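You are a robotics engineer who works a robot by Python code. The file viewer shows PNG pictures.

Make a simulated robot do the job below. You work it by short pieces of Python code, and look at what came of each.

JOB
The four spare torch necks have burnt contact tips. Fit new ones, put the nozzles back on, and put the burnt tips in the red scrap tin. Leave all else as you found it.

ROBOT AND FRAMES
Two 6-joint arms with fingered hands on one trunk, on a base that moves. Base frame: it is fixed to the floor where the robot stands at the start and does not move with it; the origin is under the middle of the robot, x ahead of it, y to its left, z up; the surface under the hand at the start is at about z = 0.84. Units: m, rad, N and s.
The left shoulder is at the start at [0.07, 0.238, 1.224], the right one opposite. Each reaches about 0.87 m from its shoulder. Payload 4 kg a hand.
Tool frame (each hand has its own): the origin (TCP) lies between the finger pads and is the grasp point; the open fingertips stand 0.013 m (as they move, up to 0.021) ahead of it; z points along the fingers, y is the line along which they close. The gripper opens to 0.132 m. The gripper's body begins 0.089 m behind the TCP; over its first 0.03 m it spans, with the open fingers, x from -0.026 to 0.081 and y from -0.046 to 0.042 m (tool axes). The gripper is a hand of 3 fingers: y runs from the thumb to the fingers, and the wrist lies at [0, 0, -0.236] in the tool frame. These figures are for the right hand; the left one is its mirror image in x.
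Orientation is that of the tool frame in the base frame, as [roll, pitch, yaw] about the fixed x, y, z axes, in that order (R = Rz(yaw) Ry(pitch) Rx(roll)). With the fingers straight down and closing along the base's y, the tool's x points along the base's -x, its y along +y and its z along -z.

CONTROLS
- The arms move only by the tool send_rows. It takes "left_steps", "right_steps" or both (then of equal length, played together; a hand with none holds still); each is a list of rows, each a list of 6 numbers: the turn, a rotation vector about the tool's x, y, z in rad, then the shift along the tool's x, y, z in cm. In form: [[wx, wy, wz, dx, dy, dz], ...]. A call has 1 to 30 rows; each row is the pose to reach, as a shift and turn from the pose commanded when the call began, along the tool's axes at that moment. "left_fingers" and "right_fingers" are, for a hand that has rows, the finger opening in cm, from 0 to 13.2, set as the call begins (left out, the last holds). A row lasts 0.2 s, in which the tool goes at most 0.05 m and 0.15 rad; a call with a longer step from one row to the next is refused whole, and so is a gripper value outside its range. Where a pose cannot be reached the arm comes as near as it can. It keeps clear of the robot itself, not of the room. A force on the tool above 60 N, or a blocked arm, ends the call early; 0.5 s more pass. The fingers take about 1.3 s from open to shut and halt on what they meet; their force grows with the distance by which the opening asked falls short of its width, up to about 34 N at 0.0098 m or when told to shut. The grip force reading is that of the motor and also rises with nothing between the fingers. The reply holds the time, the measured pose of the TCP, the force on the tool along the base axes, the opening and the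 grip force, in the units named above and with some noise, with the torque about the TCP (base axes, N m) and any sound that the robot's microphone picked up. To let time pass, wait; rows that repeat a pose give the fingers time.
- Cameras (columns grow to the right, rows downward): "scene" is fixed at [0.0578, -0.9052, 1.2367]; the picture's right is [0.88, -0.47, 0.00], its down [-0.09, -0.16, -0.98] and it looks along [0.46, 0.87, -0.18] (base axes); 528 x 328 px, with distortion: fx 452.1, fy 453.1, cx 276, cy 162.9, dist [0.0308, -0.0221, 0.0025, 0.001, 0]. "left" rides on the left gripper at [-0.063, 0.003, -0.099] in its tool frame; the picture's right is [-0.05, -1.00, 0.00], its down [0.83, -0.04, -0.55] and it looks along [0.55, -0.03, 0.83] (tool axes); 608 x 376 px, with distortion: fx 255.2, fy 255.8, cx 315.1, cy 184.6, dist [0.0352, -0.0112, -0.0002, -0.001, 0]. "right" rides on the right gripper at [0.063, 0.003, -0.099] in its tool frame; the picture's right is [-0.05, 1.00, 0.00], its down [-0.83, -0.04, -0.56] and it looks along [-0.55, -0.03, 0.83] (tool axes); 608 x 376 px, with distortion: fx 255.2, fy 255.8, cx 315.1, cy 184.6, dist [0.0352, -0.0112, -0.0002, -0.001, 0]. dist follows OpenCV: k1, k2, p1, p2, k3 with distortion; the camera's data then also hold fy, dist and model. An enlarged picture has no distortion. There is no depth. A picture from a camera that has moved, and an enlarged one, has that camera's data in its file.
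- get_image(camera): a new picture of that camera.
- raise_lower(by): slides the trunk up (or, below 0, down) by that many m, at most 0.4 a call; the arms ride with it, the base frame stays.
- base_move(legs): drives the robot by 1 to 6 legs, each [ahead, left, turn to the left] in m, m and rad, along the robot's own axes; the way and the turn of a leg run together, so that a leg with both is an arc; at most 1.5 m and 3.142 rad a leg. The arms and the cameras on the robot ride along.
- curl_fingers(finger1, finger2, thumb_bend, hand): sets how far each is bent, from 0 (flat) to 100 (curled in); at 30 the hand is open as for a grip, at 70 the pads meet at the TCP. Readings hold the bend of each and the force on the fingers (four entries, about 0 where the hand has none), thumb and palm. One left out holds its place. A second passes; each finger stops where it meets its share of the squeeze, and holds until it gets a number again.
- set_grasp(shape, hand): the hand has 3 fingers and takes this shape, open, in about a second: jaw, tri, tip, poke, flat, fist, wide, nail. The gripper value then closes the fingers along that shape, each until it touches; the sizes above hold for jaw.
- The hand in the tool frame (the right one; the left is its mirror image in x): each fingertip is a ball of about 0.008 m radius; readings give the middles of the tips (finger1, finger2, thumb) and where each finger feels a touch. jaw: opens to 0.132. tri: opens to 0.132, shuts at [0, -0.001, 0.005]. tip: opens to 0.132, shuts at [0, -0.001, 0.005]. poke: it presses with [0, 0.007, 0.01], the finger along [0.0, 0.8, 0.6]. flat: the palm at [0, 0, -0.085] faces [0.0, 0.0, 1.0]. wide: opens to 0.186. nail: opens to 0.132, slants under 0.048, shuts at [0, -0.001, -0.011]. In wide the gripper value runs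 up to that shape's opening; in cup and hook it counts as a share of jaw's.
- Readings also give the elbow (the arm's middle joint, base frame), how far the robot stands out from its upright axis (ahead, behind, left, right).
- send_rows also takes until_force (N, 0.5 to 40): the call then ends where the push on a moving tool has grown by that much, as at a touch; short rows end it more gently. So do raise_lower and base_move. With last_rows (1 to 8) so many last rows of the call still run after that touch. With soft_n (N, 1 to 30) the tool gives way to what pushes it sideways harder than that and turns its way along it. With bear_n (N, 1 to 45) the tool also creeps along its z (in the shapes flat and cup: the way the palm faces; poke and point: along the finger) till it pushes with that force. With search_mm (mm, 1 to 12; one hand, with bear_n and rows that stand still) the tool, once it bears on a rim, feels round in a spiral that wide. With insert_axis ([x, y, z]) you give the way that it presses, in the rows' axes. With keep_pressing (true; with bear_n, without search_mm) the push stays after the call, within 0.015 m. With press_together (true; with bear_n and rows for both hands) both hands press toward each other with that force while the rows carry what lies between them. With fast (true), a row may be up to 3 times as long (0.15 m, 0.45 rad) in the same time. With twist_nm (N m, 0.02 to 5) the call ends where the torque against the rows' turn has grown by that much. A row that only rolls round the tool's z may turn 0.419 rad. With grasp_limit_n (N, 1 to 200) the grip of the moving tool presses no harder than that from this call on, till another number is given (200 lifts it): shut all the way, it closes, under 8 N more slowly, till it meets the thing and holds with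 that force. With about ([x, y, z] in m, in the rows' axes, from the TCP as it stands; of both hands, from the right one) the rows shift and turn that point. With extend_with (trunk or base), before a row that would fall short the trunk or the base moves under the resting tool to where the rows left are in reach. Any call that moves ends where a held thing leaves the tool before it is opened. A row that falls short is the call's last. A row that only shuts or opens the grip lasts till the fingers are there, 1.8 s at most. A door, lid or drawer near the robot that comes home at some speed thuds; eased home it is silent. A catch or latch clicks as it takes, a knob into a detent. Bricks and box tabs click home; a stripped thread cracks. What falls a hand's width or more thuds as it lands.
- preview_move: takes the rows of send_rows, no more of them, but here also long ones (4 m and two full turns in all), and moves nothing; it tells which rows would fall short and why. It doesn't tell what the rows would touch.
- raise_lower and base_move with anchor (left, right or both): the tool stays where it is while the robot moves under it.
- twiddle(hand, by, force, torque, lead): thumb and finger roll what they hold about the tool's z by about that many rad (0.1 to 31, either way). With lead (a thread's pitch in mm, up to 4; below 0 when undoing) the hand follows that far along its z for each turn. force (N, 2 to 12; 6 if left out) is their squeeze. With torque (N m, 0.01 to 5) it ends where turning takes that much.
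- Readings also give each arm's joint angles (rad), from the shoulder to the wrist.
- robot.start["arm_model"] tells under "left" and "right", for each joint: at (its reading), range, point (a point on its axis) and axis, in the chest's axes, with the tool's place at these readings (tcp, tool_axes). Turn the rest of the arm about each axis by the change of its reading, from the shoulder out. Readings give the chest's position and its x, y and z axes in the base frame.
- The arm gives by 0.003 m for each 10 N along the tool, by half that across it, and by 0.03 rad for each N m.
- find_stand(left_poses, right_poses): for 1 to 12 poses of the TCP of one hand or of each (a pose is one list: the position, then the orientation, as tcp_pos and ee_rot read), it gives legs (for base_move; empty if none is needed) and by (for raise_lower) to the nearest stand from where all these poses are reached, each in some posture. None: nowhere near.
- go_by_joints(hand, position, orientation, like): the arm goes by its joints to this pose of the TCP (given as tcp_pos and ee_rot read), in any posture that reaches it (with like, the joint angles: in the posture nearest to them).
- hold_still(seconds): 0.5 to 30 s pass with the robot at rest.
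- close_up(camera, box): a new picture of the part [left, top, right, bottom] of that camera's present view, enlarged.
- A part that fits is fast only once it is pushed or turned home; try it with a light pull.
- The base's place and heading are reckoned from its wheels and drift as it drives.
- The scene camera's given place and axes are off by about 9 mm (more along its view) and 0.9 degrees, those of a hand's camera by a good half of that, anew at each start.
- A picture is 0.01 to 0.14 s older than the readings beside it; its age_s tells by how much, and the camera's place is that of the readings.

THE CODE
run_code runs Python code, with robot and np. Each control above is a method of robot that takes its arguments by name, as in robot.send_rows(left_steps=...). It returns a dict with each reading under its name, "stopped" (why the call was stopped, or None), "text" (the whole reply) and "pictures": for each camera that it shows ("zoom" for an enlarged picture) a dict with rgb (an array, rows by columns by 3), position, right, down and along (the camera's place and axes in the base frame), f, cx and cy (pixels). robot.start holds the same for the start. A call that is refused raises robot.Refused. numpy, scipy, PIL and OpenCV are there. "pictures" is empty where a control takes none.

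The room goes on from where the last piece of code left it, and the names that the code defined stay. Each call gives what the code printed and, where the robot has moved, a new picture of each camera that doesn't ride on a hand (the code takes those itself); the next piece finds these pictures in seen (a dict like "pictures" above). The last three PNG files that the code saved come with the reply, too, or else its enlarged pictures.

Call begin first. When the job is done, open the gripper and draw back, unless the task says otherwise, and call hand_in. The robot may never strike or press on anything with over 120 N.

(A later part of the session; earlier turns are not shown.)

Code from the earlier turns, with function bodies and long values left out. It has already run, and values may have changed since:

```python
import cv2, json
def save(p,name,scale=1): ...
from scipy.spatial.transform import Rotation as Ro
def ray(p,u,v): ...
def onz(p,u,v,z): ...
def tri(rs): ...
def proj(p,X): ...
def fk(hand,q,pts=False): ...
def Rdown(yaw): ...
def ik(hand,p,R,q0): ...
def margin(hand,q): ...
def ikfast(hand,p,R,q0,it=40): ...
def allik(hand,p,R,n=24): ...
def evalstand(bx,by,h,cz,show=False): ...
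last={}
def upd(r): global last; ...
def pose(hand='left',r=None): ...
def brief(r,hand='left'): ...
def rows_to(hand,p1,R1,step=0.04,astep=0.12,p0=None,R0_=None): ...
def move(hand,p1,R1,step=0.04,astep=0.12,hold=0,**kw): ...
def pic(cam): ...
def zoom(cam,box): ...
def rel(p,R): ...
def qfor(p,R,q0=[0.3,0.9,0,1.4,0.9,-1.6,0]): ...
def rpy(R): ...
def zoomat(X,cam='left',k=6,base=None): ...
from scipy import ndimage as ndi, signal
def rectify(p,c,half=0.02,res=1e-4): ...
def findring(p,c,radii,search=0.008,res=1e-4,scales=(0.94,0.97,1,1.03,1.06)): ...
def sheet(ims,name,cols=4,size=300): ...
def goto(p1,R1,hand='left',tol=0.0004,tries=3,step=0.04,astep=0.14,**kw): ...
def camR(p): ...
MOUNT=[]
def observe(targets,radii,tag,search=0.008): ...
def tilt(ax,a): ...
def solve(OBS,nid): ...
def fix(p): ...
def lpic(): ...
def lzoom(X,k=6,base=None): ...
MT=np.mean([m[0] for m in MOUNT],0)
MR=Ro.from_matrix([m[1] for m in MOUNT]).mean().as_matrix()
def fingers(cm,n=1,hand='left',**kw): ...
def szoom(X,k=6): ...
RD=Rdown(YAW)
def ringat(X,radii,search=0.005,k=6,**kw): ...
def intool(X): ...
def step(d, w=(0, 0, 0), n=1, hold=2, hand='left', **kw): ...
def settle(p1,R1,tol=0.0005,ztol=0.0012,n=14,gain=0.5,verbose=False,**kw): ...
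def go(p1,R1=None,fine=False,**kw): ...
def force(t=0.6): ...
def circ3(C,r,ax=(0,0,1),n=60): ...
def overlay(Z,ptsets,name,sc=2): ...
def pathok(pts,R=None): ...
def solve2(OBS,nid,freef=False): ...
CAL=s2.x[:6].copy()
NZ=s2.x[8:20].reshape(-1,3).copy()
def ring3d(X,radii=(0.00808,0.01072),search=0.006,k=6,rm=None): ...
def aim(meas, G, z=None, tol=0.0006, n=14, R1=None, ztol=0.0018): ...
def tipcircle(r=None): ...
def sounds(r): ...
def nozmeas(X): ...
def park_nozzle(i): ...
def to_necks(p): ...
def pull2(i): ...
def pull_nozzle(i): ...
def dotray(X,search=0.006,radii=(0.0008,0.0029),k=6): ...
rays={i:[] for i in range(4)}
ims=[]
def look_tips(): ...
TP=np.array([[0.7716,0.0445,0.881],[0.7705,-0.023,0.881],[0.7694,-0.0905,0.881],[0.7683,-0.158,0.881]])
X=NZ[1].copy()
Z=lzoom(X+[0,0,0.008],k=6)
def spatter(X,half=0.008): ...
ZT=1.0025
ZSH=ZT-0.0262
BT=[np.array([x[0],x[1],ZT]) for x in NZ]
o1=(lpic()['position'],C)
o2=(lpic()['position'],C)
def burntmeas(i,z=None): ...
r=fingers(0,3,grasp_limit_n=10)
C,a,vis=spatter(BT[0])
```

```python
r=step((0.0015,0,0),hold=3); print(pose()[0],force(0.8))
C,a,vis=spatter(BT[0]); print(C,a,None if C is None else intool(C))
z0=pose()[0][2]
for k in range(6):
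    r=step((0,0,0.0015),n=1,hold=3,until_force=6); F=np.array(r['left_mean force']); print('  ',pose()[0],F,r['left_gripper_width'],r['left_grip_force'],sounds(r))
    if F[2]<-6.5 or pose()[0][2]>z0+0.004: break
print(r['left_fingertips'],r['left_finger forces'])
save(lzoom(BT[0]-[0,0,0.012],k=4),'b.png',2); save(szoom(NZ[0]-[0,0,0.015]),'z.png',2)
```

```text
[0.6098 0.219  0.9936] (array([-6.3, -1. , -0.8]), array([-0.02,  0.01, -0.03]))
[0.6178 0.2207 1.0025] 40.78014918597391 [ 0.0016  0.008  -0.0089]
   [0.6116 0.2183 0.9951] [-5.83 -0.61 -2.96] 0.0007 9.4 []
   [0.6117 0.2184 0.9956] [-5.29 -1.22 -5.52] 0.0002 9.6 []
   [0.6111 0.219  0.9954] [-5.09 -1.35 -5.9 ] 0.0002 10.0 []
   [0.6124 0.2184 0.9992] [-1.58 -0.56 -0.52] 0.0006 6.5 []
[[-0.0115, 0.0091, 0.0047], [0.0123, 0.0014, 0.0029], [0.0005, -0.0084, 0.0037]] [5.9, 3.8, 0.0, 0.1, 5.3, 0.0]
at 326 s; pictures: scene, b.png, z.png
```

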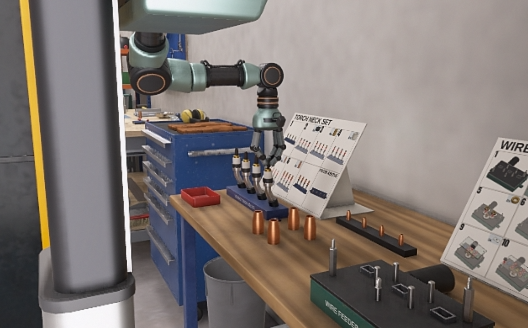

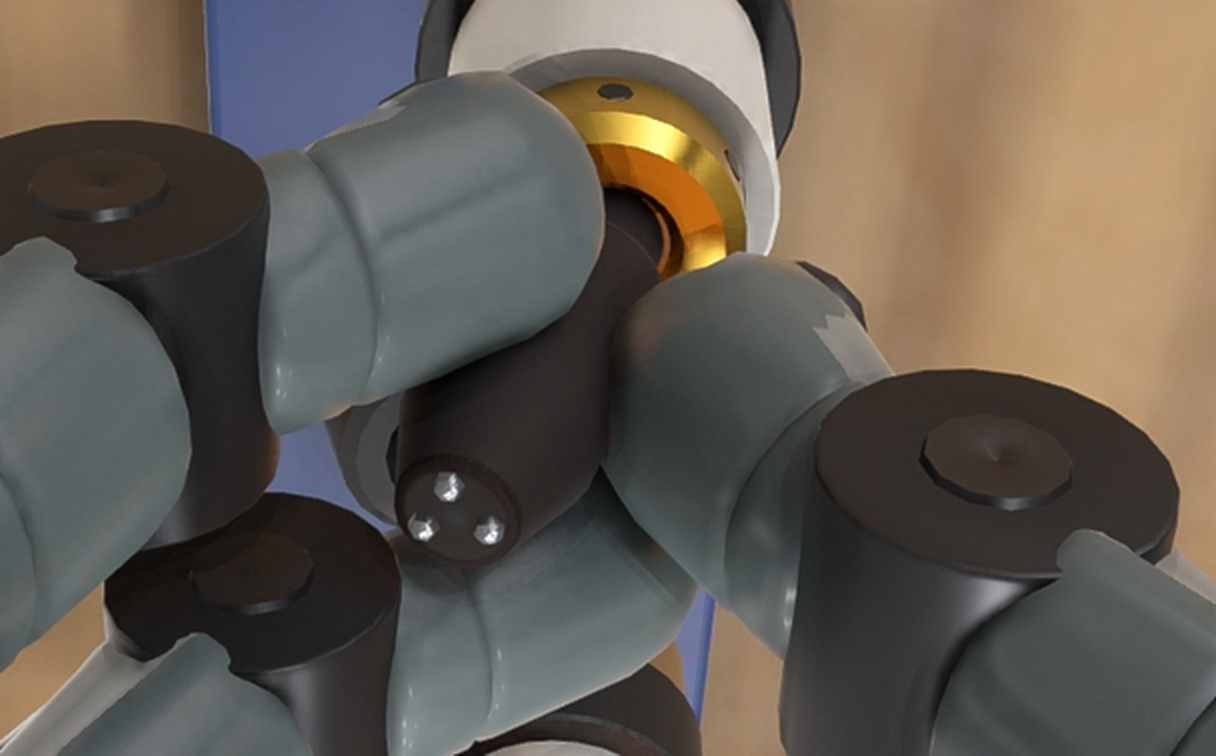

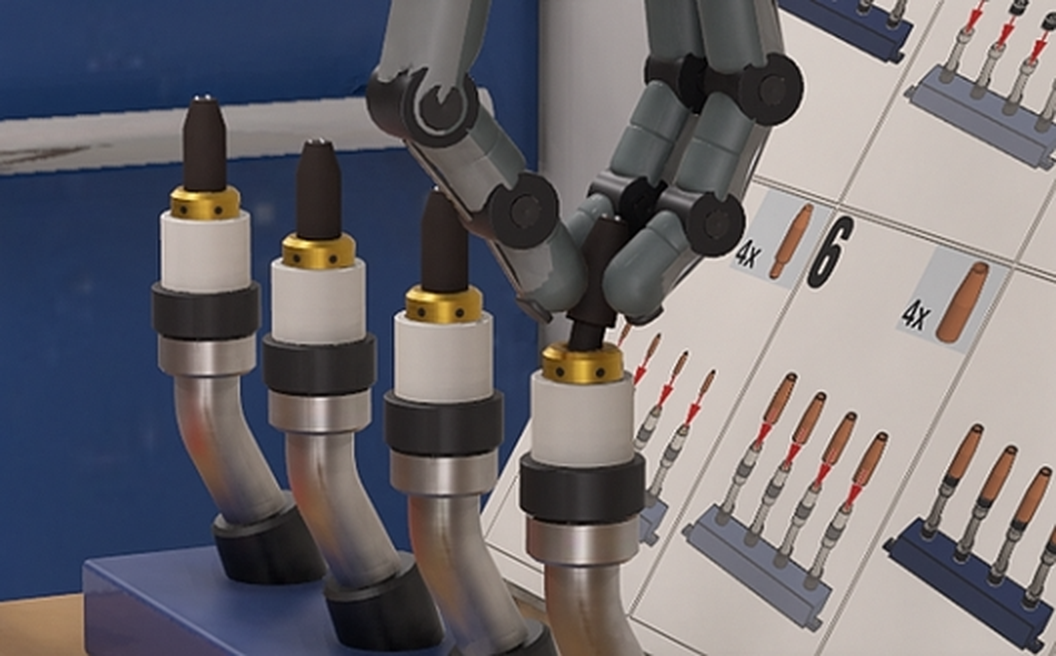

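```python
r=step((-0.0015,0,0),hold=3); print(pose()[0],r['left_mean force'])
for k in range(5):
    r=step((0,0,-0.0015),n=1,hold=3,until_force=5); F=np.array(r['left_mean force']) if 'left_mean force' in r else np.array(r['left_ft_force']); print('  ',pose()[0],F,r['left_gripper_width'],r['left_grip_force'],sounds(r))
    if F[2]>2.5 or pose()[0][2]<0.9945: break
save(szoom(NZ[0]-[0,0,0.015]),'z0.png',2)
save(lzoom(BT[0]-[0,0,0.012],k=4),'b.png',2)
```

```text
[0.6101 0.2189 1.0003] [-0.2, -0.84, -0.24]
   [0.6107 0.2189 0.9992] [-0.19 -0.68  0.33] 0.0006 7.1 []
   [0.6121 0.2198 0.9979] [-0.37 -1.12  1.5 ] 0.0003 8.6 []
   [0.6103 0.219  0.9959] [-0.94 -1.51  2.88] 0.0001 10.2 []
at 330 s; pictures: scene, z0.png, b.png
```

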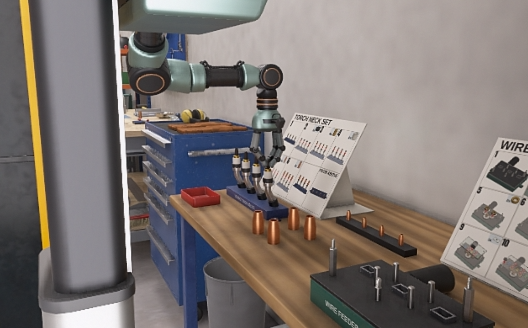

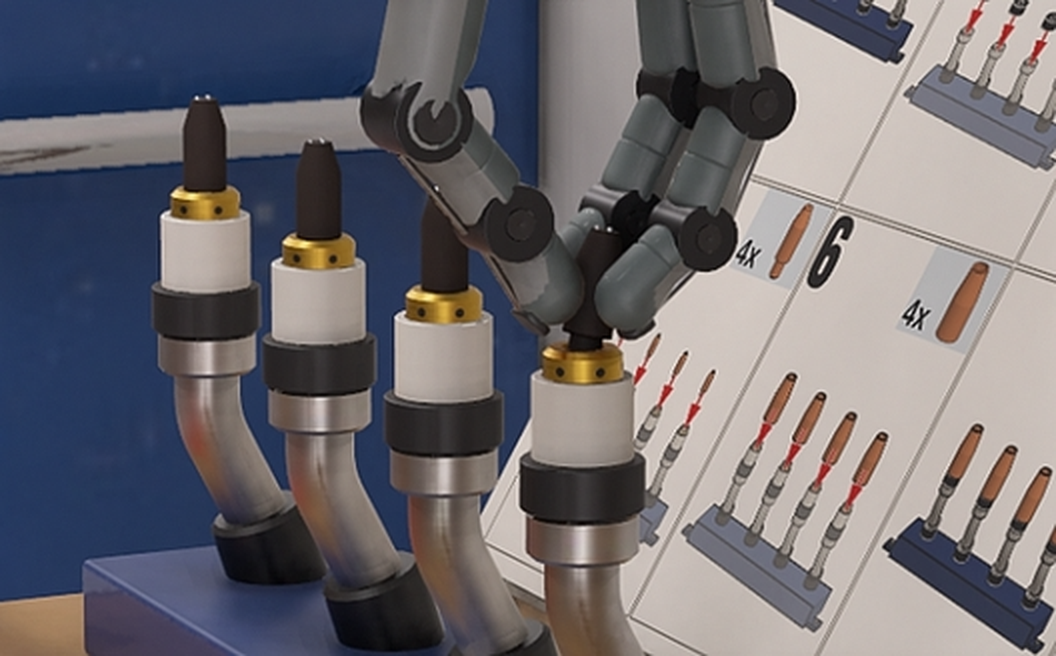

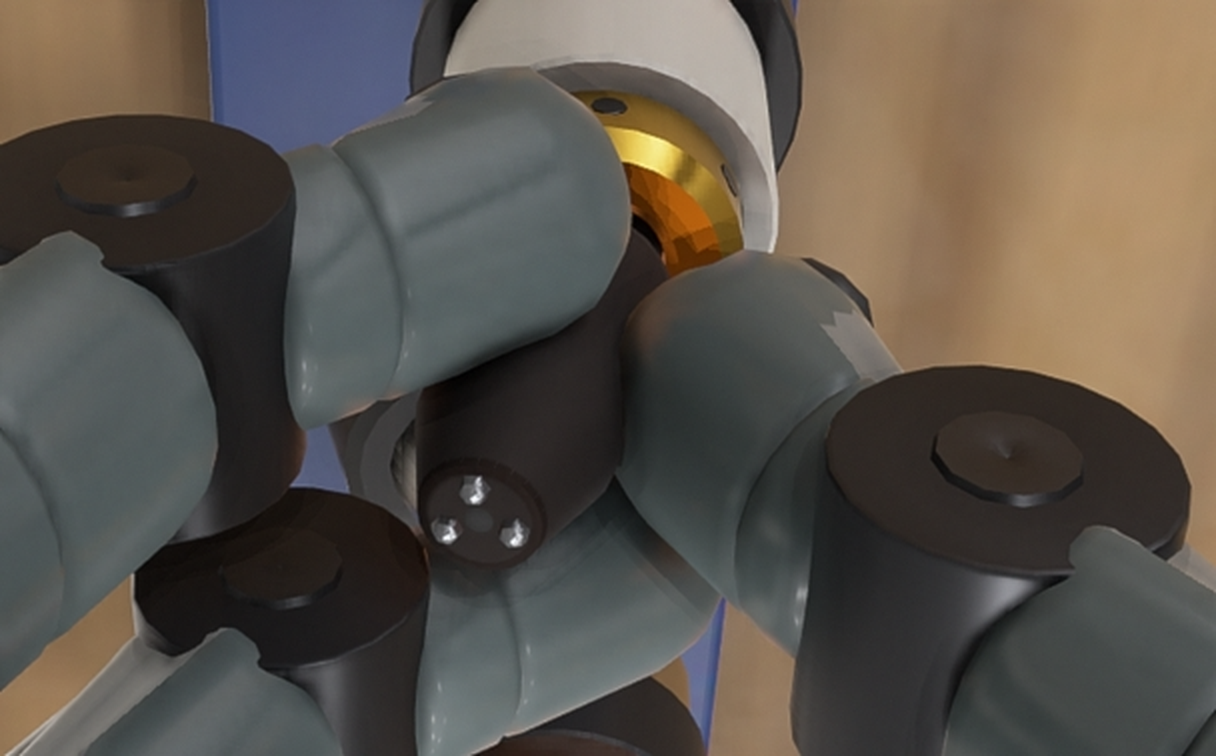

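```python
r=fingers(1.2,2,grasp_limit_n=3); print(r['left_fingertips'],sounds(r))
r=fingers(2.6,2); print(r['left_fingertips'],sounds(r),force())
C,a,vis=spatter(BT[0]); print(C,a,None if C is None else intool(C))
save(szoom(NZ[0]-[0,0,0.015]),'z0.png',2)
save(lzoom(BT[0]-[0,0,0.012],k=4),'b.png',2)
```

```text
[[-0.0122, 0.0129, 0.0056], [0.011, 0.0139, 0.0044], [0.0005, -0.0146, 0.0037]] []
[[-0.0118, 0.0211, 0.0046], [0.0116, 0.0213, 0.0064], [0.0001, -0.0222, 0.0034]] [] (array([ 0.1, -0.3, -0.2]), array([ 0.01, -0.02,  0.01]))
[0.6142 0.2193 1.0025] 40.595151184988644 [ 0.0002  0.0034 -0.0064]
at 333 s; pictures: scene, z0.png, b.png
```

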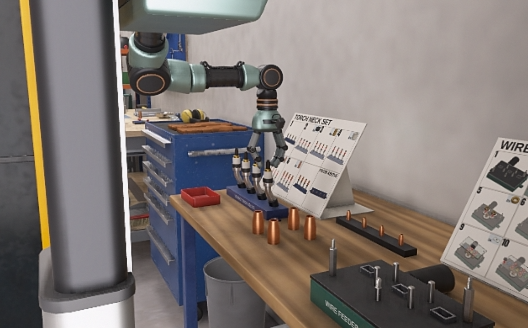

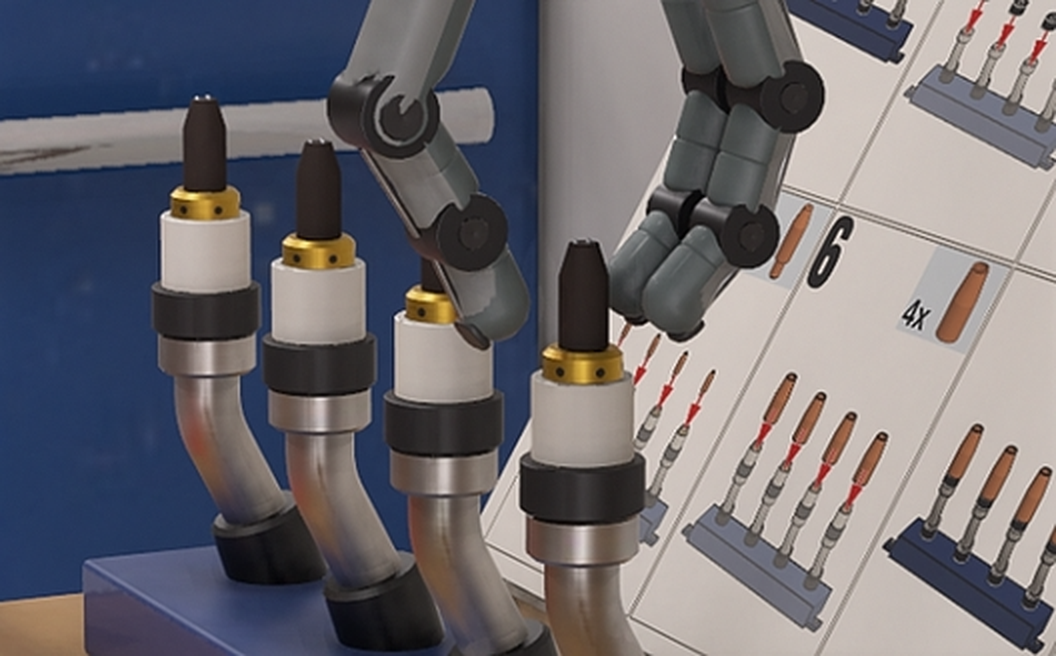

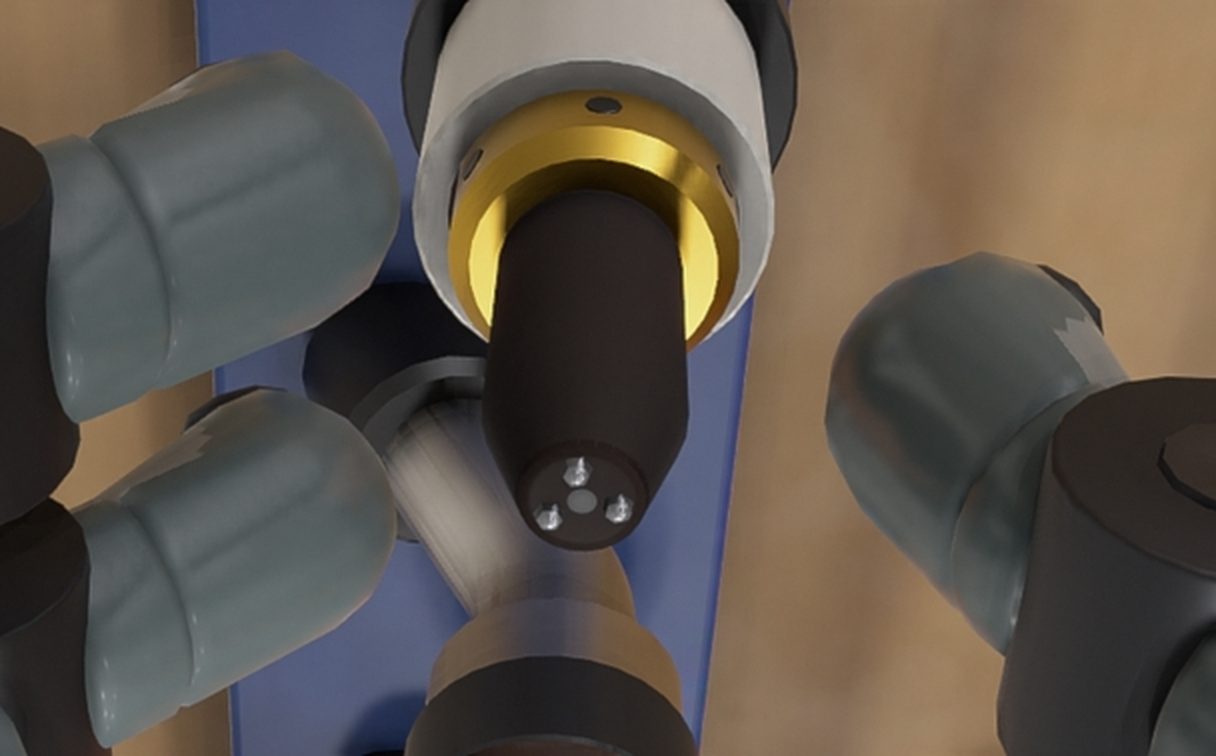

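```python
def trial(i,G,lim,z=0.9945,shape=None,keep=False):
    if shape: upd(robot.set_grasp(shape=shape,hand='left')); fingers(2.4,2)
    aim(burntmeas(i),G,z=z,ztol=0.0012,tol=0.0005)
    t0=intool(burntmeas(i)())
    r=fingers(0,3,grasp_limit_n=lim); r=upd(robot.hold_still(seconds=1.0))
    C,a,vis=spatter(BT[i]); 
    print('G',G,'lim',lim,'before',(t0*1000).round(1),'after',None if C is None else (intool(C)*1000).round(1),'F',r['left_ft_force'],'w',r['left_gripper_width'],'g',r['left_grip_force'],(np.array(r['left_fingertips'])*1000).round(1).tolist(),r['left_finger forces'])
    im=lzoom(BT[i]-[0,0,0.012],k=4)['rgb']
    if not keep: fingers(2.4,2)
    return im
ims=[trial(0,(0,0.0035),3),trial(0,(0,0.0055),3),trial(0,(0,0.0055),6),trial(0,(-0.001,0.007),3)]
sheet(ims,'s.png',2,650)
```

```text
aim 5 in tool [ 0.6  3.4 -8. ] tcp [0.6098 0.219  0.9945]
G (0, 0.0035) lim 3 before [ 0.6  3.4 -8. ] after [-0.8  5.  -8. ] F [0.0, 0.0, -0.5] w 0.0 g 3.0 [[-13.1, 9.7, 5.8], [12.4, 7.2, 5.4], [0.2, -10.4, 4.4]] [2.3, 2.1, 0.1, 0.0, 3.5, 0.1]
aim 10 in tool [-0.6  6.1 -7.5] tcp [0.6081 0.2194 0.995 ]
G (0, 0.0055) lim 3 before [-0.5  6.1 -7.5] after [-0.8  6.  -7. ] F [0.1, -0.2, -0.8] w 0.0001 g 2.7 [[-11.6, 9.6, 6.8], [12.3, 7.2, 5.1], [0.2, -9.2, 4.0]] [3.5, 0.7, 0.0, 0.0, 3.5, 0.0]
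aim 4 in tool [-0.7  5.4 -7.2] tcp [0.6082 0.2192 0.9953]
G (0, 0.0055) lim 6 before [-0.7  5.4 -7.2] after [ 1.4  6.5 -7.4] F [0.3, -0.6, 1.0] w 0.0 g 3.7 [[-12.2, 8.3, 5.3], [12.2, 9.2, 5.3], [0.5, -8.5, 4.0]] [3.0, 2.9, 0.1, 0.0, 4.2, 0.0]
aim 9 in tool [-0.8  6.5 -7.7] tcp [0.6065 0.218  0.9948]
G (-0.001, 0.007) lim 3 before [-0.8  6.5 -7.7] after [-0.9  6.7 -7.7] F [0.3, 0.1, -0.9] w 0.0 g 2.8 [[-11.5, 8.8, 5.8], [12.4, 10.3, 6.2], [-0.2, -8.2, 3.8]] [2.4, 2.4, 0.0, 0.0, 3.5, 0.0]
at 365 s; pictures: scene, s.png
```

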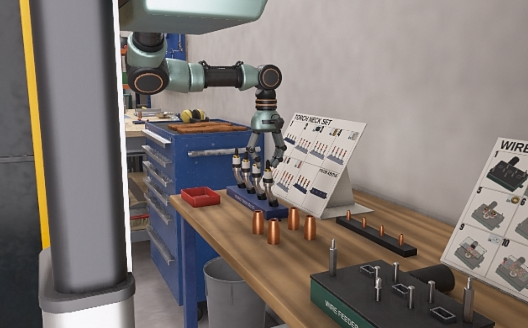

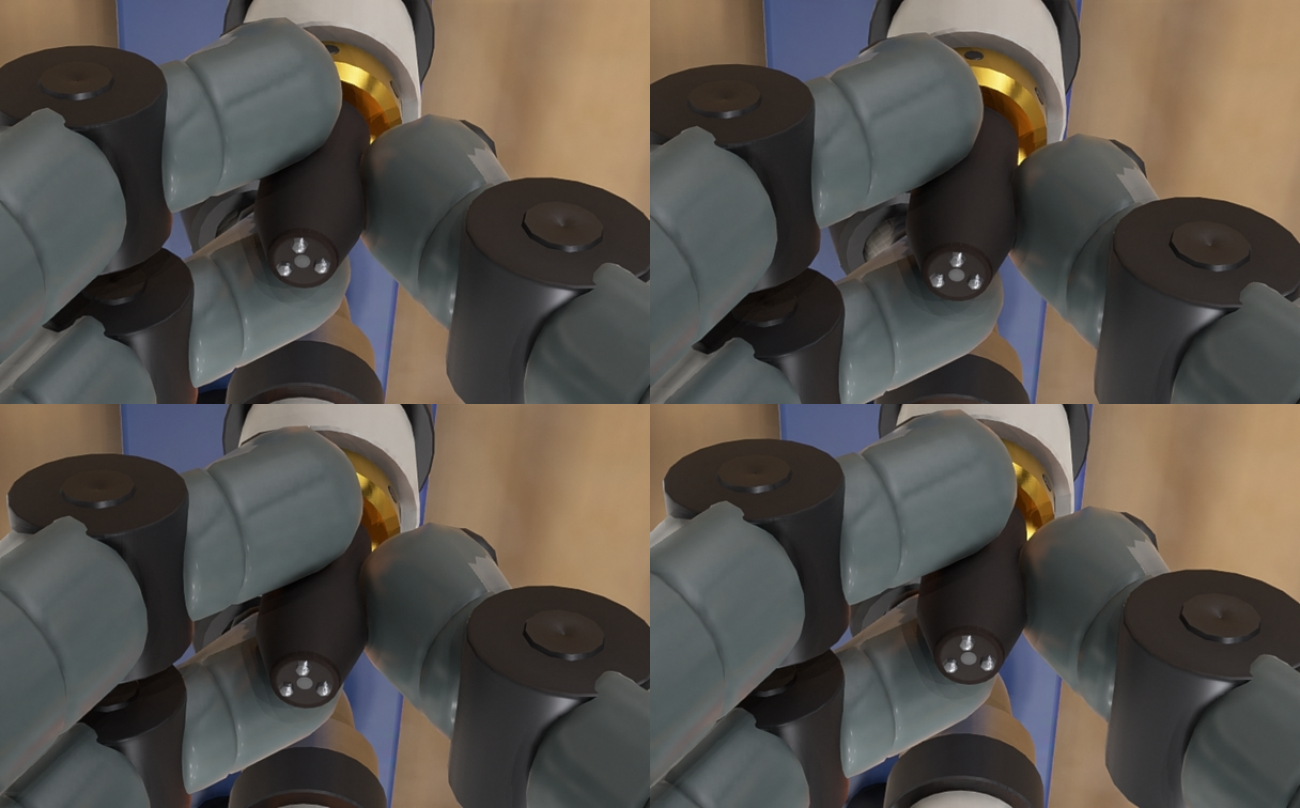

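```python
GT=(-0.0006,0.0063)
im=trial(0,GT,4,z=0.9940,keep=True)
z0=pose()[0][2]
for k in range(8):
    r=step((0,0,0.002),n=1,hold=3,until_force=4); F=np.array(r['left_mean force']) if 'left_mean force' in r else np.array(r['left_ft_force'])
    X=BT[0].copy(); X[2]+=pose()[0][2]-z0; C,a,vis=spatter(X)
    print('  ',pose()[0],F,r['left_grip_force'],sounds(r),None if C is None else (intool(C)*1000).round(1))
    if F[2]<-3 or r['stopped']: break
save(szoom(NZ[0]-[0,0,0.015]),'z0.png',2)
save(lzoom(BT[0]-[0,0,0.005],k=4),'b.png',2)
```

```text
aim 6 in tool [-0.3  6.1 -9.5] tcp [0.6083 0.2195 0.993 ]
G (-0.0006, 0.0063) lim 4 before [-0.3  6.1 -9.5] after [-1.1  8.8 -8.3] F [2.1, -0.3, 1.1] w 0.0019 g 3.7 [[-11.5, 11.3, 6.1], [11.6, 6.5, 4.2], [0.3, -7.8, 2.8]] [4.6, 0.7, 0.0, 0.1, 1.9, 0.0]
   [0.6088 0.2187 0.9954] [ 0.01  0.17 -0.57] 3.4 [] [ 2.4  6.7 -8.3]
   [0.6071 0.2194 0.9981] [ 0.09 -0.49 -0.34] 3.0 [] [ 0.1  7.7 -8.3]
   [0.6075 0.2216 1.0003] [ 0.55 -0.4  -0.11] 3.3 [] [-2.2  7.5 -8.3]
   [0.6067 0.2206 1.001 ] [-0.15 -0.13  0.07] 2.9 [] [ 0.6  4.7 -8.3]
   [0.6068 0.2208 1.0041] [-0.31 -0.04 -0.2 ] 4.5 [] [-0.6  6.1 -8.3]
   [0.6063 0.2199 1.0062] [-0.04 -0.11 -0.59] 3.9 [] [-1.7  7.  -8.3]
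   [0.605  0.2181 1.0085] [ 0.12 -0.19 -0.26] 4.5 [] [ 1.4  7.3 -8.3]
   [0.6058 0.2192 1.0092] [0.04 0.35 0.04] 4.1 [] [ 0.2  8.5 -8.3]
at 379 s; pictures: scene, z0.png, b.png
```

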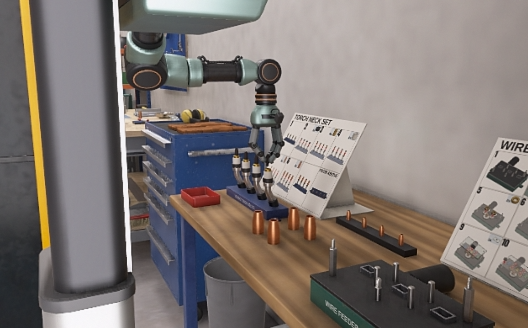

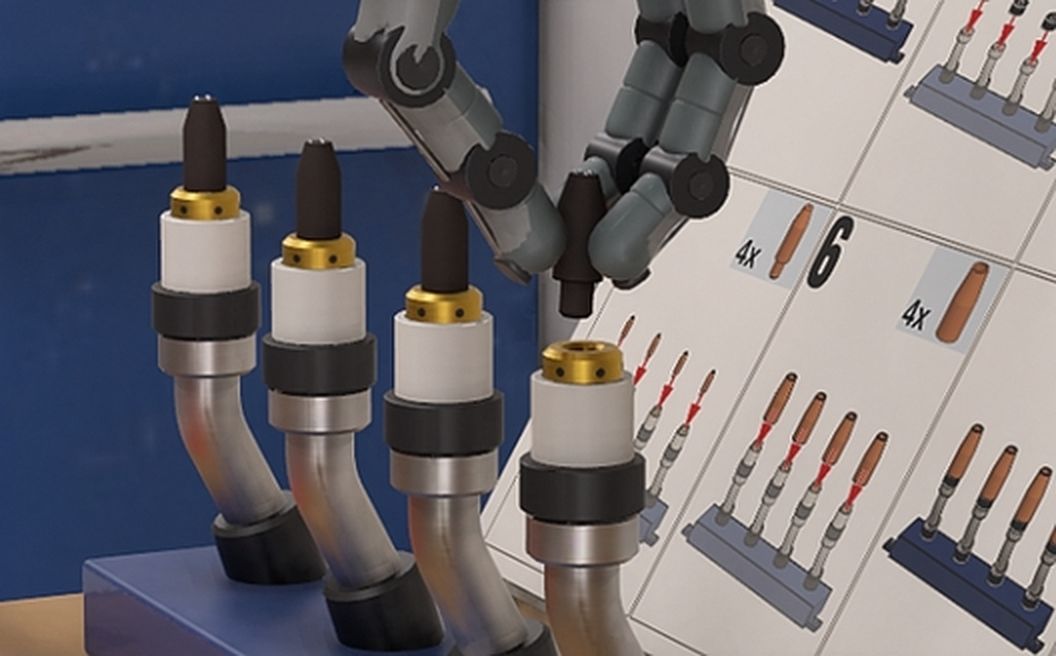

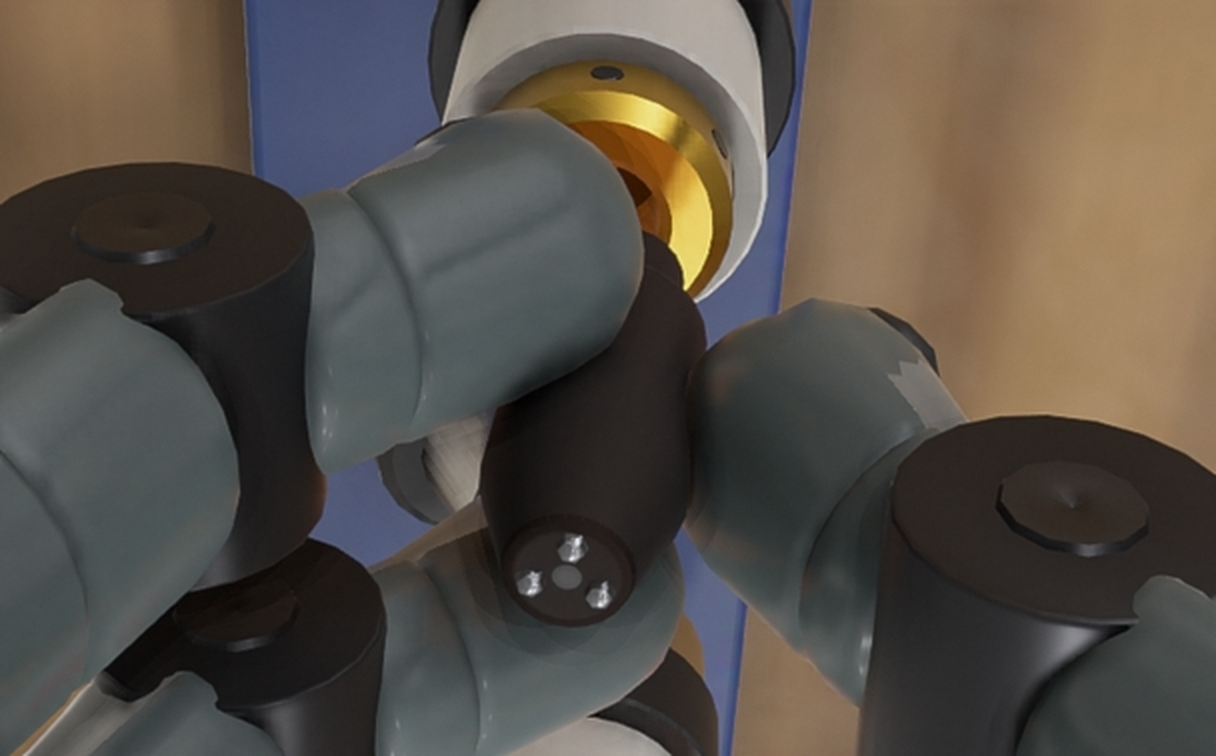

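```python
def heldtop():
    p,R=pose(); X=p+R@np.array([0,0.007,-0.0085]); C,a,vis=spatter(X)
    return None if C is None else (intool(C)*1000).round(1)
for k in range(5):
    r=upd(robot.hold_still(seconds=0.5)); print(heldtop(),r['left_grip_force'],(np.array(r['left_fingertips'])*1000).round(1).tolist(),r['left_finger forces'])
for d in [(0,0,0.008),(0,0.0,0.008),(0,0.02,0),(0,0.02,0)]:
    r=step(d,n=3); print(heldtop(),r['left_grip_force'],(np.array(r['left_fingertips'])*1000).round(1).tolist(),r['left_finger forces'])
save(lzoom([NZ[0][0],NZ[0][1],0.975],k=6),'b.png',2)
save(szoom(pose()[0]),'z0.png',2)
```

```text
[ 0.   8.7 -8.5] 4.2 [[-12.9, 11.1, 6.9], [11.2, 6.7, 4.5], [-0.4, -8.1, 2.8]] [3.3, 1.4, 0.0, 0.0, 3.4, 0.0]
[-0.1  8.7 -8.5] 4.2 [[-12.9, 11.1, 6.9], [11.2, 6.7, 4.5], [-0.4, -8.1, 2.8]] [3.3, 1.2, 0.0, 0.0, 3.4, 0.0]
[-0.1  8.6 -8.5] 3.5 [[-12.9, 11.1, 6.9], [11.2, 6.7, 4.5], [-0.4, -8.1, 2.8]] [3.3, 1.4, 0.1, 0.1, 3.5, 0.0]
[-0.1  8.6 -8.5] 4.4 [[-12.9, 11.1, 6.9], [11.2, 6.7, 4.5], [-0.4, -8.1, 2.8]] [3.3, 1.3, 0.1, 0.1, 3.4, 0.0]
[ 0.   8.7 -8.5] 4.2 [[-12.9, 11.1, 6.9], [11.2, 6.7, 4.5], [-0.4, -8.1, 2.8]] [3.3, 1.2, 0.0, 0.0, 3.3, 0.0]
[-1.7  7.3 -8.5] 4.4 [[-12.9, 11.1, 6.9], [11.2, 6.7, 4.5], [-0.4, -8.1, 2.8]] [3.3, 1.3, 0.0, 0.0, 3.2, 0.0]
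[-0.9  7.  -8.5] 4.4 [[-12.9, 11.1, 6.9], [11.2, 6.7, 4.5], [-0.4, -8.1, 2.8]] [3.2, 1.3, 0.1, 0.0, 3.4, 0.0]
[ 1.9  8.7 -8.5] 4.2 [[-12.9, 11.1, 6.9], [11.2, 6.7, 4.5], [-0.4, -8.1, 2.8]] [3.2, 1.2, 0.0, 0.0, 3.4, 0.0]
[ 0.1  6.5 -8.5] 4.1 [[-12.9, 11.1, 6.9], [11.2, 6.7, 4.5], [-0.4, -8.1, 2.8]] [3.4, 1.2, 0.0, 0.1, 3.4, 0.0]
at 386 s; pictures: scene, b.png, z0.png
```

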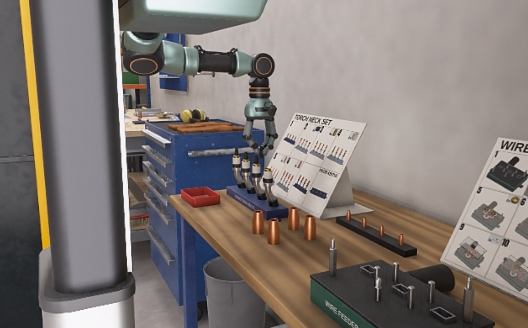

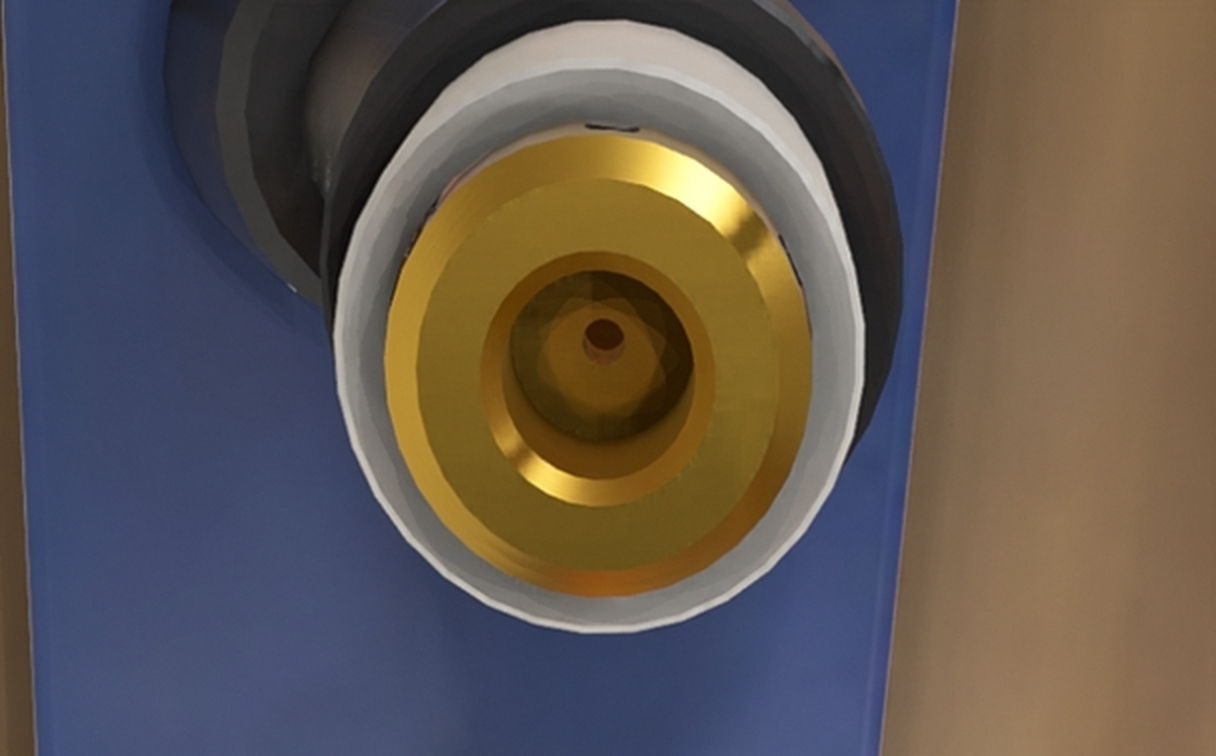

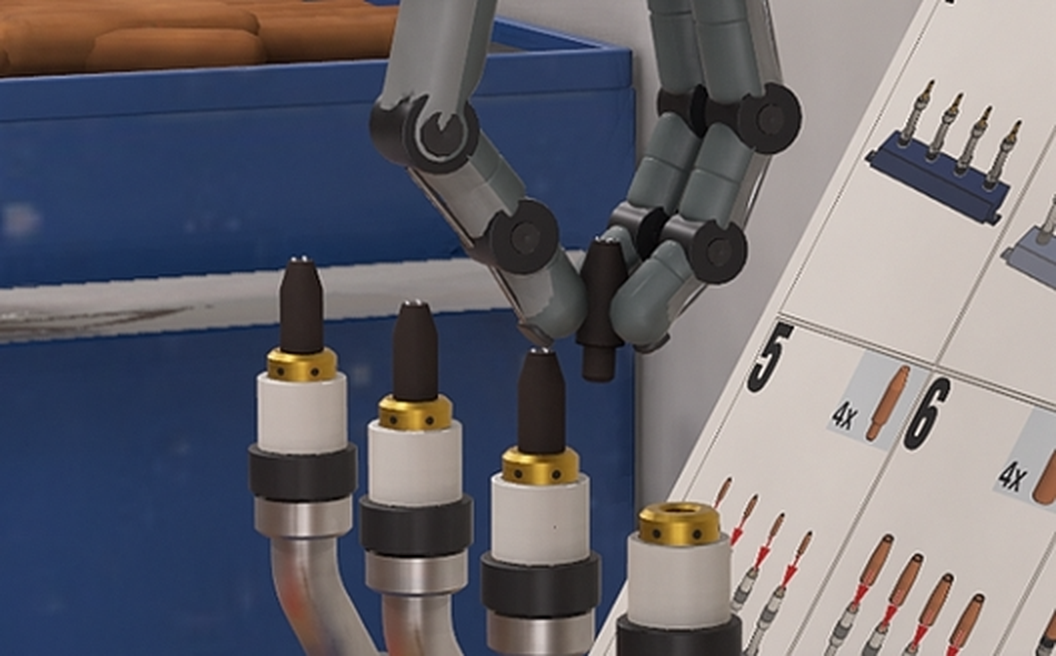

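```python
CT=None
def fix(p):
    global CT
    p=dict(p); R=camR(p); U,_,Vt=np.linalg.svd(R); R=U@Vt
    Rt=R@MR.T; CT=(p['position']-Rt@MT,Rt)
    p['position']=p['position']+R@CAL[3:6]; R=R@Ro.from_rotvec(CAL[:3]).as_matrix()
    p['right'],p['down'],p['along']=R.T; p['tool']=CT; return p
def intool(X): return CT[1].T@(np.array(X)-CT[0])
def fromtool(t): return CT[0]+CT[1]@np.array(t)
def heldtop():
    lpic(); X=fromtool([0,0.007,-0.0085]); C,a,vis=spatter(X)
    return None if C is None else (intool(C)*1000).round(1)
print(np.std([m[0] for m in MOUNT],0))
for d in [(0,0,0.008),(0,-0.01,0.0),(0,-0.02,0),(0,-0.02,0),(0.001,0,0),(0.001,0,0)]:
    r=step(d,n=2); h=heldtop(); a=CT[0].copy(); p=pose()[0]
    r=upd(robot.hold_still(seconds=0.5)); b=pose()[0]; r=upd(robot.hold_still(seconds=0.5)); c=pose()[0]; h2=heldtop()
    print(h,h2,p,((a-p)*1000).round(1),((b-p)*1000).round(1),((c-p)*1000).round(1),((CT[0]-p)*1000).round(1))
```

```text
[0.0013 0.001  0.0007]
[ 0.3  6.2 -8.5] [ 0.3  6.2 -8.5] [0.6063 0.2607 1.0342] [ 0.1 -1.  -1.3] [-0.1 -0.1  0. ] [-0.1  0.   0. ] [ 0.  -1.  -1.2]
[ 0.3  6.3 -8.5] [ 0.3  6.3 -8.5] [0.6063 0.2493 1.0345] [ 0.7 -0.8 -0.5] [0.  0.2 0.2] [0.  0.3 0.2] [ 0.9 -0.4 -0.4]
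[ 0.3  6.3 -8.5] [ 0.3  6.3 -8.5] [0.6052 0.2291 1.0338] [ 1.9  1.6 -0.6] [ 0.1 -0.2  0.1] [ 0.1 -0.1  0.1] [ 2.   1.6 -0.5]
[ 0.3  6.3 -8.5] [ 0.3  6.3 -8.5] [0.605  0.2096 1.0332] [2.1 0.1 0.7] [0.1 0.  0. ] [0.1 0.1 0.1] [2.1 0.1 0.9]
[ 0.3  6.3 -8.5] [ 0.3  6.3 -8.5] [0.6074 0.2087 1.0329] [ 2.8 -0.9  0.8] [-0.1 -0.2 -0.1] [ 0.   0.2 -0.2] [ 2.7 -0.7  0.6]
[ 0.3  6.3 -8.5] [ 0.3  6.3 -8.5] [0.6081 0.209  1.0341] [ 2.   0.9 -0.5] [-0.1 -0.1  0. ] [-0.1 -0.1  0. ] [ 1.9  0.8 -0.6]
at 398 s; pictures: scene, 844_zoom.png, 848_zoom.png, 853_zoom.png
```

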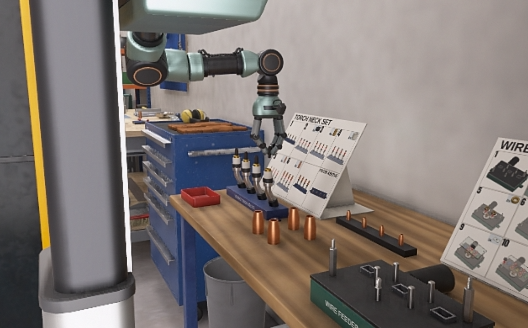

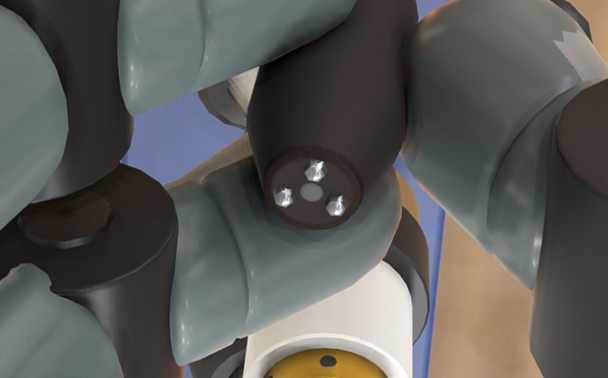

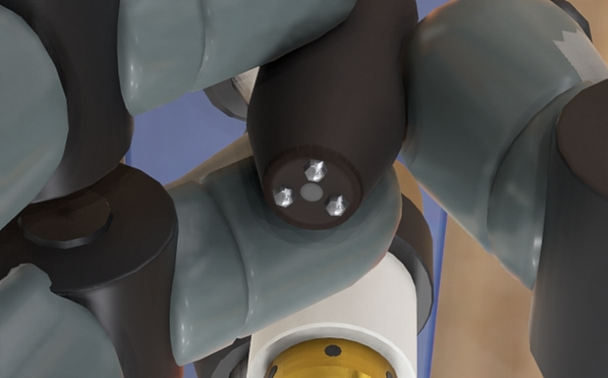

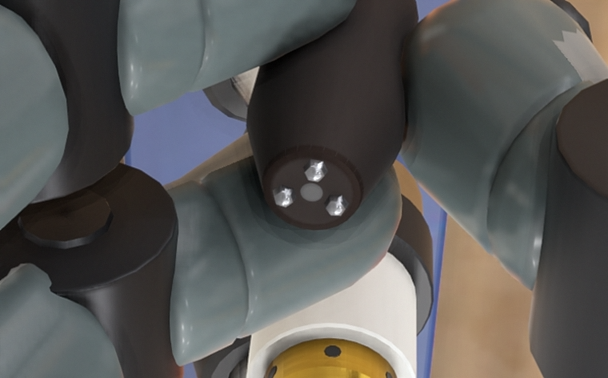

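```python
def pose(hand='left',r=None):
    if hand=='left' and r is None:
        lpic(); return CT[0].copy(),CT[1].copy()
    r=r or last
    return np.array(r[hand+'_tcp_pos'],float),Ro.from_euler('xyz',r[hand+'_ee_rot']).as_matrix()
go((0.610,0.245,1.03))
H0=np.array([NZ[0][0],NZ[0][1],ZSH])
ims=[]
for d in [(0,0,0)]+[(0,-.0004,0)]*3+[(0,.0004,0)]*3+[(-.0004,0,0)]*3+[(.0004,0,0)]*3+[(0,0,-0.002)]*2:
    r=step(d,hold=1); C,rr,q,vis=ringat(H0,[0.0052,0.008],search=0.004); ims.append(vis)
    print(np.array(d)*1000,CT[0],np.array(r['left_tcp_pos']),'hole',C,(intool(C)*1000).round(1),(rr*1000).round(2),round(q,2))
sheet(ims[:2],'s.png',2,400)
```

```text
[0 0 0] [0.6109 0.2426 1.0313] [0.6093 0.2443 1.0324] hole [0.6143 0.2174 0.9763] [-25.5   3.5  54.8] [5.23 8.04] 0.95
[ 0.  -0.4  0. ] [0.6109 0.2425 1.0312] [0.6094 0.2442 1.0323] hole [0.6143 0.2176 0.9763] [-25.2   3.5  54.7] [5.22 8.04] 0.96
[ 0.  -0.4  0. ] [0.6089 0.2421 1.0304] [0.6094 0.2426 1.0307] hole [0.6124 0.2176 0.9763] [-24.8   3.6  54. ] [5.23 8.05] 0.95
[ 0.  -0.4  0. ] [0.6089 0.2421 1.0304] [0.6094 0.2426 1.0307] hole [0.6125 0.2177 0.9763] [-24.7   3.7  54. ] [5.21 8.03] 0.93
[0.  0.4 0. ] [0.6089 0.2422 1.0305] [0.6094 0.2426 1.0308] hole [0.6124 0.2177 0.9763] [-24.8   3.7  54.1] [5.22 8.03] 0.9
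[0.  0.4 0. ] [0.6115 0.2435 1.0313] [0.6107 0.2439 1.0305] hole [0.6142 0.2187 0.9763] [-25.1   2.8  54.9] [5.24 8.06] 0.94
[0.  0.4 0. ] [0.6108 0.2452 1.0314] [0.6083 0.2453 1.0311] hole [0.6132 0.22   0.9763] [-25.4   2.6  55. ] [5.26 8.09] 0.92
[-0.4  0.   0. ] [0.6106 0.2449 1.0313] [0.6081 0.2451 1.031 ] hole [0.6135 0.2193 0.9763] [-25.8   3.1  54.9] [5.25 8.07] 0.92
[-0.4  0.   0. ] [0.6095 0.2454 1.0303] [0.6093 0.2451 1.0304] hole [0.6137 0.2193 0.9763] [-26.3   4.3  53.9] [5.23 8.04] 0.89
[-0.4  0.   0. ] [0.6094 0.2451 1.0303] [0.6091 0.2448 1.0304] hole [0.6137 0.2194 0.9763] [-25.9   4.5  53.9] [5.22 8.02] 0.96
[0.4 0.  0. ] [0.6096 0.2457 1.0303] [0.6093 0.2454 1.0303] hole [0.614  0.2196 0.9763] [-26.3   4.5  53.9] [5.22 8.02] 0.91
[0.4 0.  0. ] [0.6096 0.2457 1.0303] [0.6093 0.2454 1.0304] hole [0.6137 0.2194 0.9763] [-26.5   4.2  53.9] [5.23 8.04] 0.92
[0.4 0.  0. ] [0.6111 0.2457 1.0315] [0.6094 0.2456 1.0301] hole [0.6144 0.2196 0.9763] [-26.4   3.4  55. ] [5.26 8.07] 0.88
[ 0.  0. -2.] [0.6114 0.2454 1.028 ] [0.6096 0.244  1.0288] hole [0.6144 0.2194 0.9763] [-26.2   3.3  51.6] [5.22 8.02] 0.9
[ 0.  0. -2.] [0.6115 0.2458 1.0263] [0.6089 0.2466 1.0247] hole [0.6153 0.2189 0.9763] [-27.2   3.9  49.9] [5.23 8.05] 0.99
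at 407 s; pictures: scene, s.png
```

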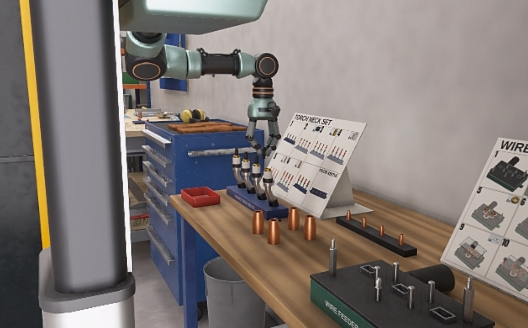

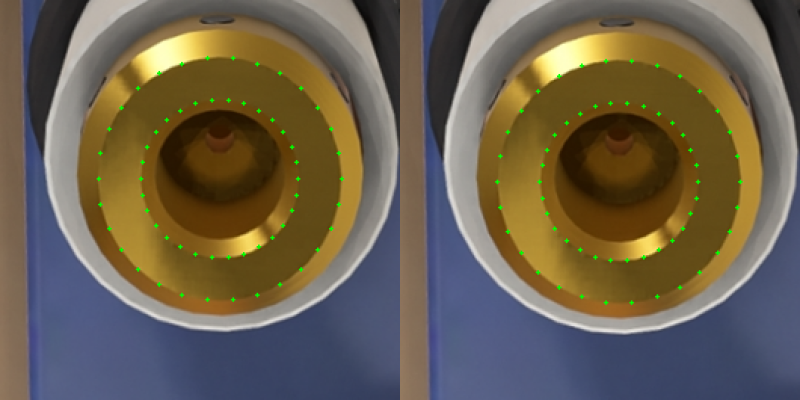

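```python
def go(p1,R1=None,step_=0.03,**kw):
    R1=RD if R1 is None else R1; p1=np.array(p1,float); st=kw.pop('step',step_)
    pc,Rc=pose(); pr,Rr=pose('left',last); p=(pc+pr)/2
    R=Ro.from_matrix([Rc,Rc,Rr]).mean().as_matrix()
    if np.linalg.norm(Ro.from_matrix(R.T@R1).as_rotvec())<0.006: R=R1
    rows=rows_to('left',p1,R1,st,0.12,p,R); rows+=[rows[-1]]
    assert len(rows)<=30
    r=upd(robot.send_rows(left_steps=rows,**kw))
    if r['stopped']: brief(r); raise RuntimeError('stopped: '+str(r['stopped']))
    e=np.linalg.norm(np.array(r['left_tcp_pos'])-p1)
    if e>0.008: brief(r); raise RuntimeError('fell short %.4f'%e)
    return r
def mforce(r): return np.array(r['left_mean force'] if 'left_mean force' in r else r['left_ft_force'])
def touch_down(maxd,stp=0.0006,thr=0.9,verbose=False):
    F0=force(1.0)[0]; d=0
    while d<maxd:
        r=step((0,0,-stp),hold=4); d+=stp; F=mforce(r)-F0
        if verbose: print('   ',round(d*1000,1),F.round(2),sounds(r))
        if F[2]>thr:
            F=force(0.8)[0]-F0
            if F[2]>thr*0.7: return d,F
    return None,F
STAND=np.array([0.69,-0.06])
go((0.612,0.2,1.04)); go((0.615,0.14,1.04)); go((0.62,0.10,0.97)); go((STAND[0]-0.006,STAND[1],0.93)); go((STAND[0]-0.006,STAND[1],0.869),step=0.012)
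print(heldtop())
print(touch_down(0.011,verbose=True)); print(heldtop(),pose()[0])
save(szoom(pose()[0]-[0,0,0.005]),'z0.png',2)
```

```text
[ 0.6  7.1 -8.5]
    0.6 [0.02 0.32 0.25] []
    1.2 [-0.03  0.36  0.25] []
    1.8 [0.19 0.1  0.49] []
    2.4 [-0.52  0.04  0.26] []
    3.0 [ 0.1  -0.2   1.62] []
(0.0029999999999999996, array([0.5, 0.9, 2. ]))
[ 1.2  6.7 -8.5] [ 0.6838 -0.0616  0.863 ]
at 422 s; pictures: scene, z0.png
```

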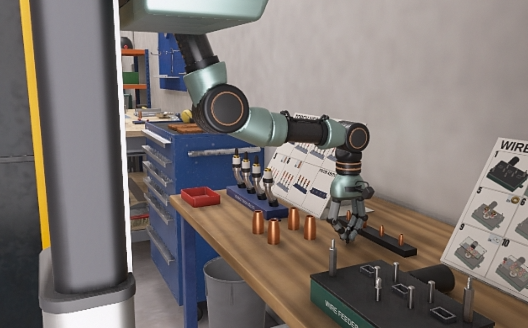

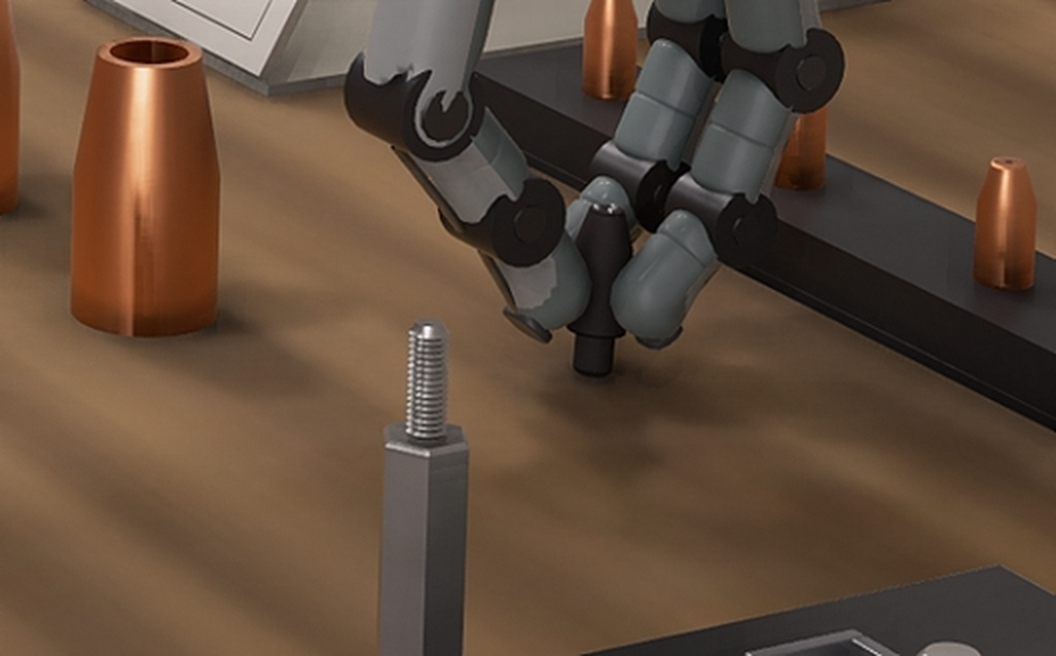

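```python
r=step((-0.0014,0.0,0),hold=4); print(mforce(r),heldtop())
a=szoom(pose()[0]-[0,0,0.005])['rgb'][60:230,220:400]
r=fingers(0.9,2); print(r['left_fingertips'],r['left_finger forces'],heldtop())
b=szoom(pose()[0]-[0,0,0.005])['rgb'][60:230,220:400]
sheet([a,b],'s.png',2,600)
save(lzoom(fromtool([0,0.004,0.005]),k=4),'b.png',1.5)
```

```text
[ 0.08 -0.13 -0.21] [ 0.8  6.9 -8.5]
[[-0.0126, 0.0133, 0.0043], [0.0117, 0.0131, 0.0046], [-0.0008, -0.0139, 0.0044]] [0.0, 0.1, 0.0, 0.1, 0.0, 0.1] [ 0.6  4.2 -8.5]
at 424 s; pictures: scene, s.png, b.png
```

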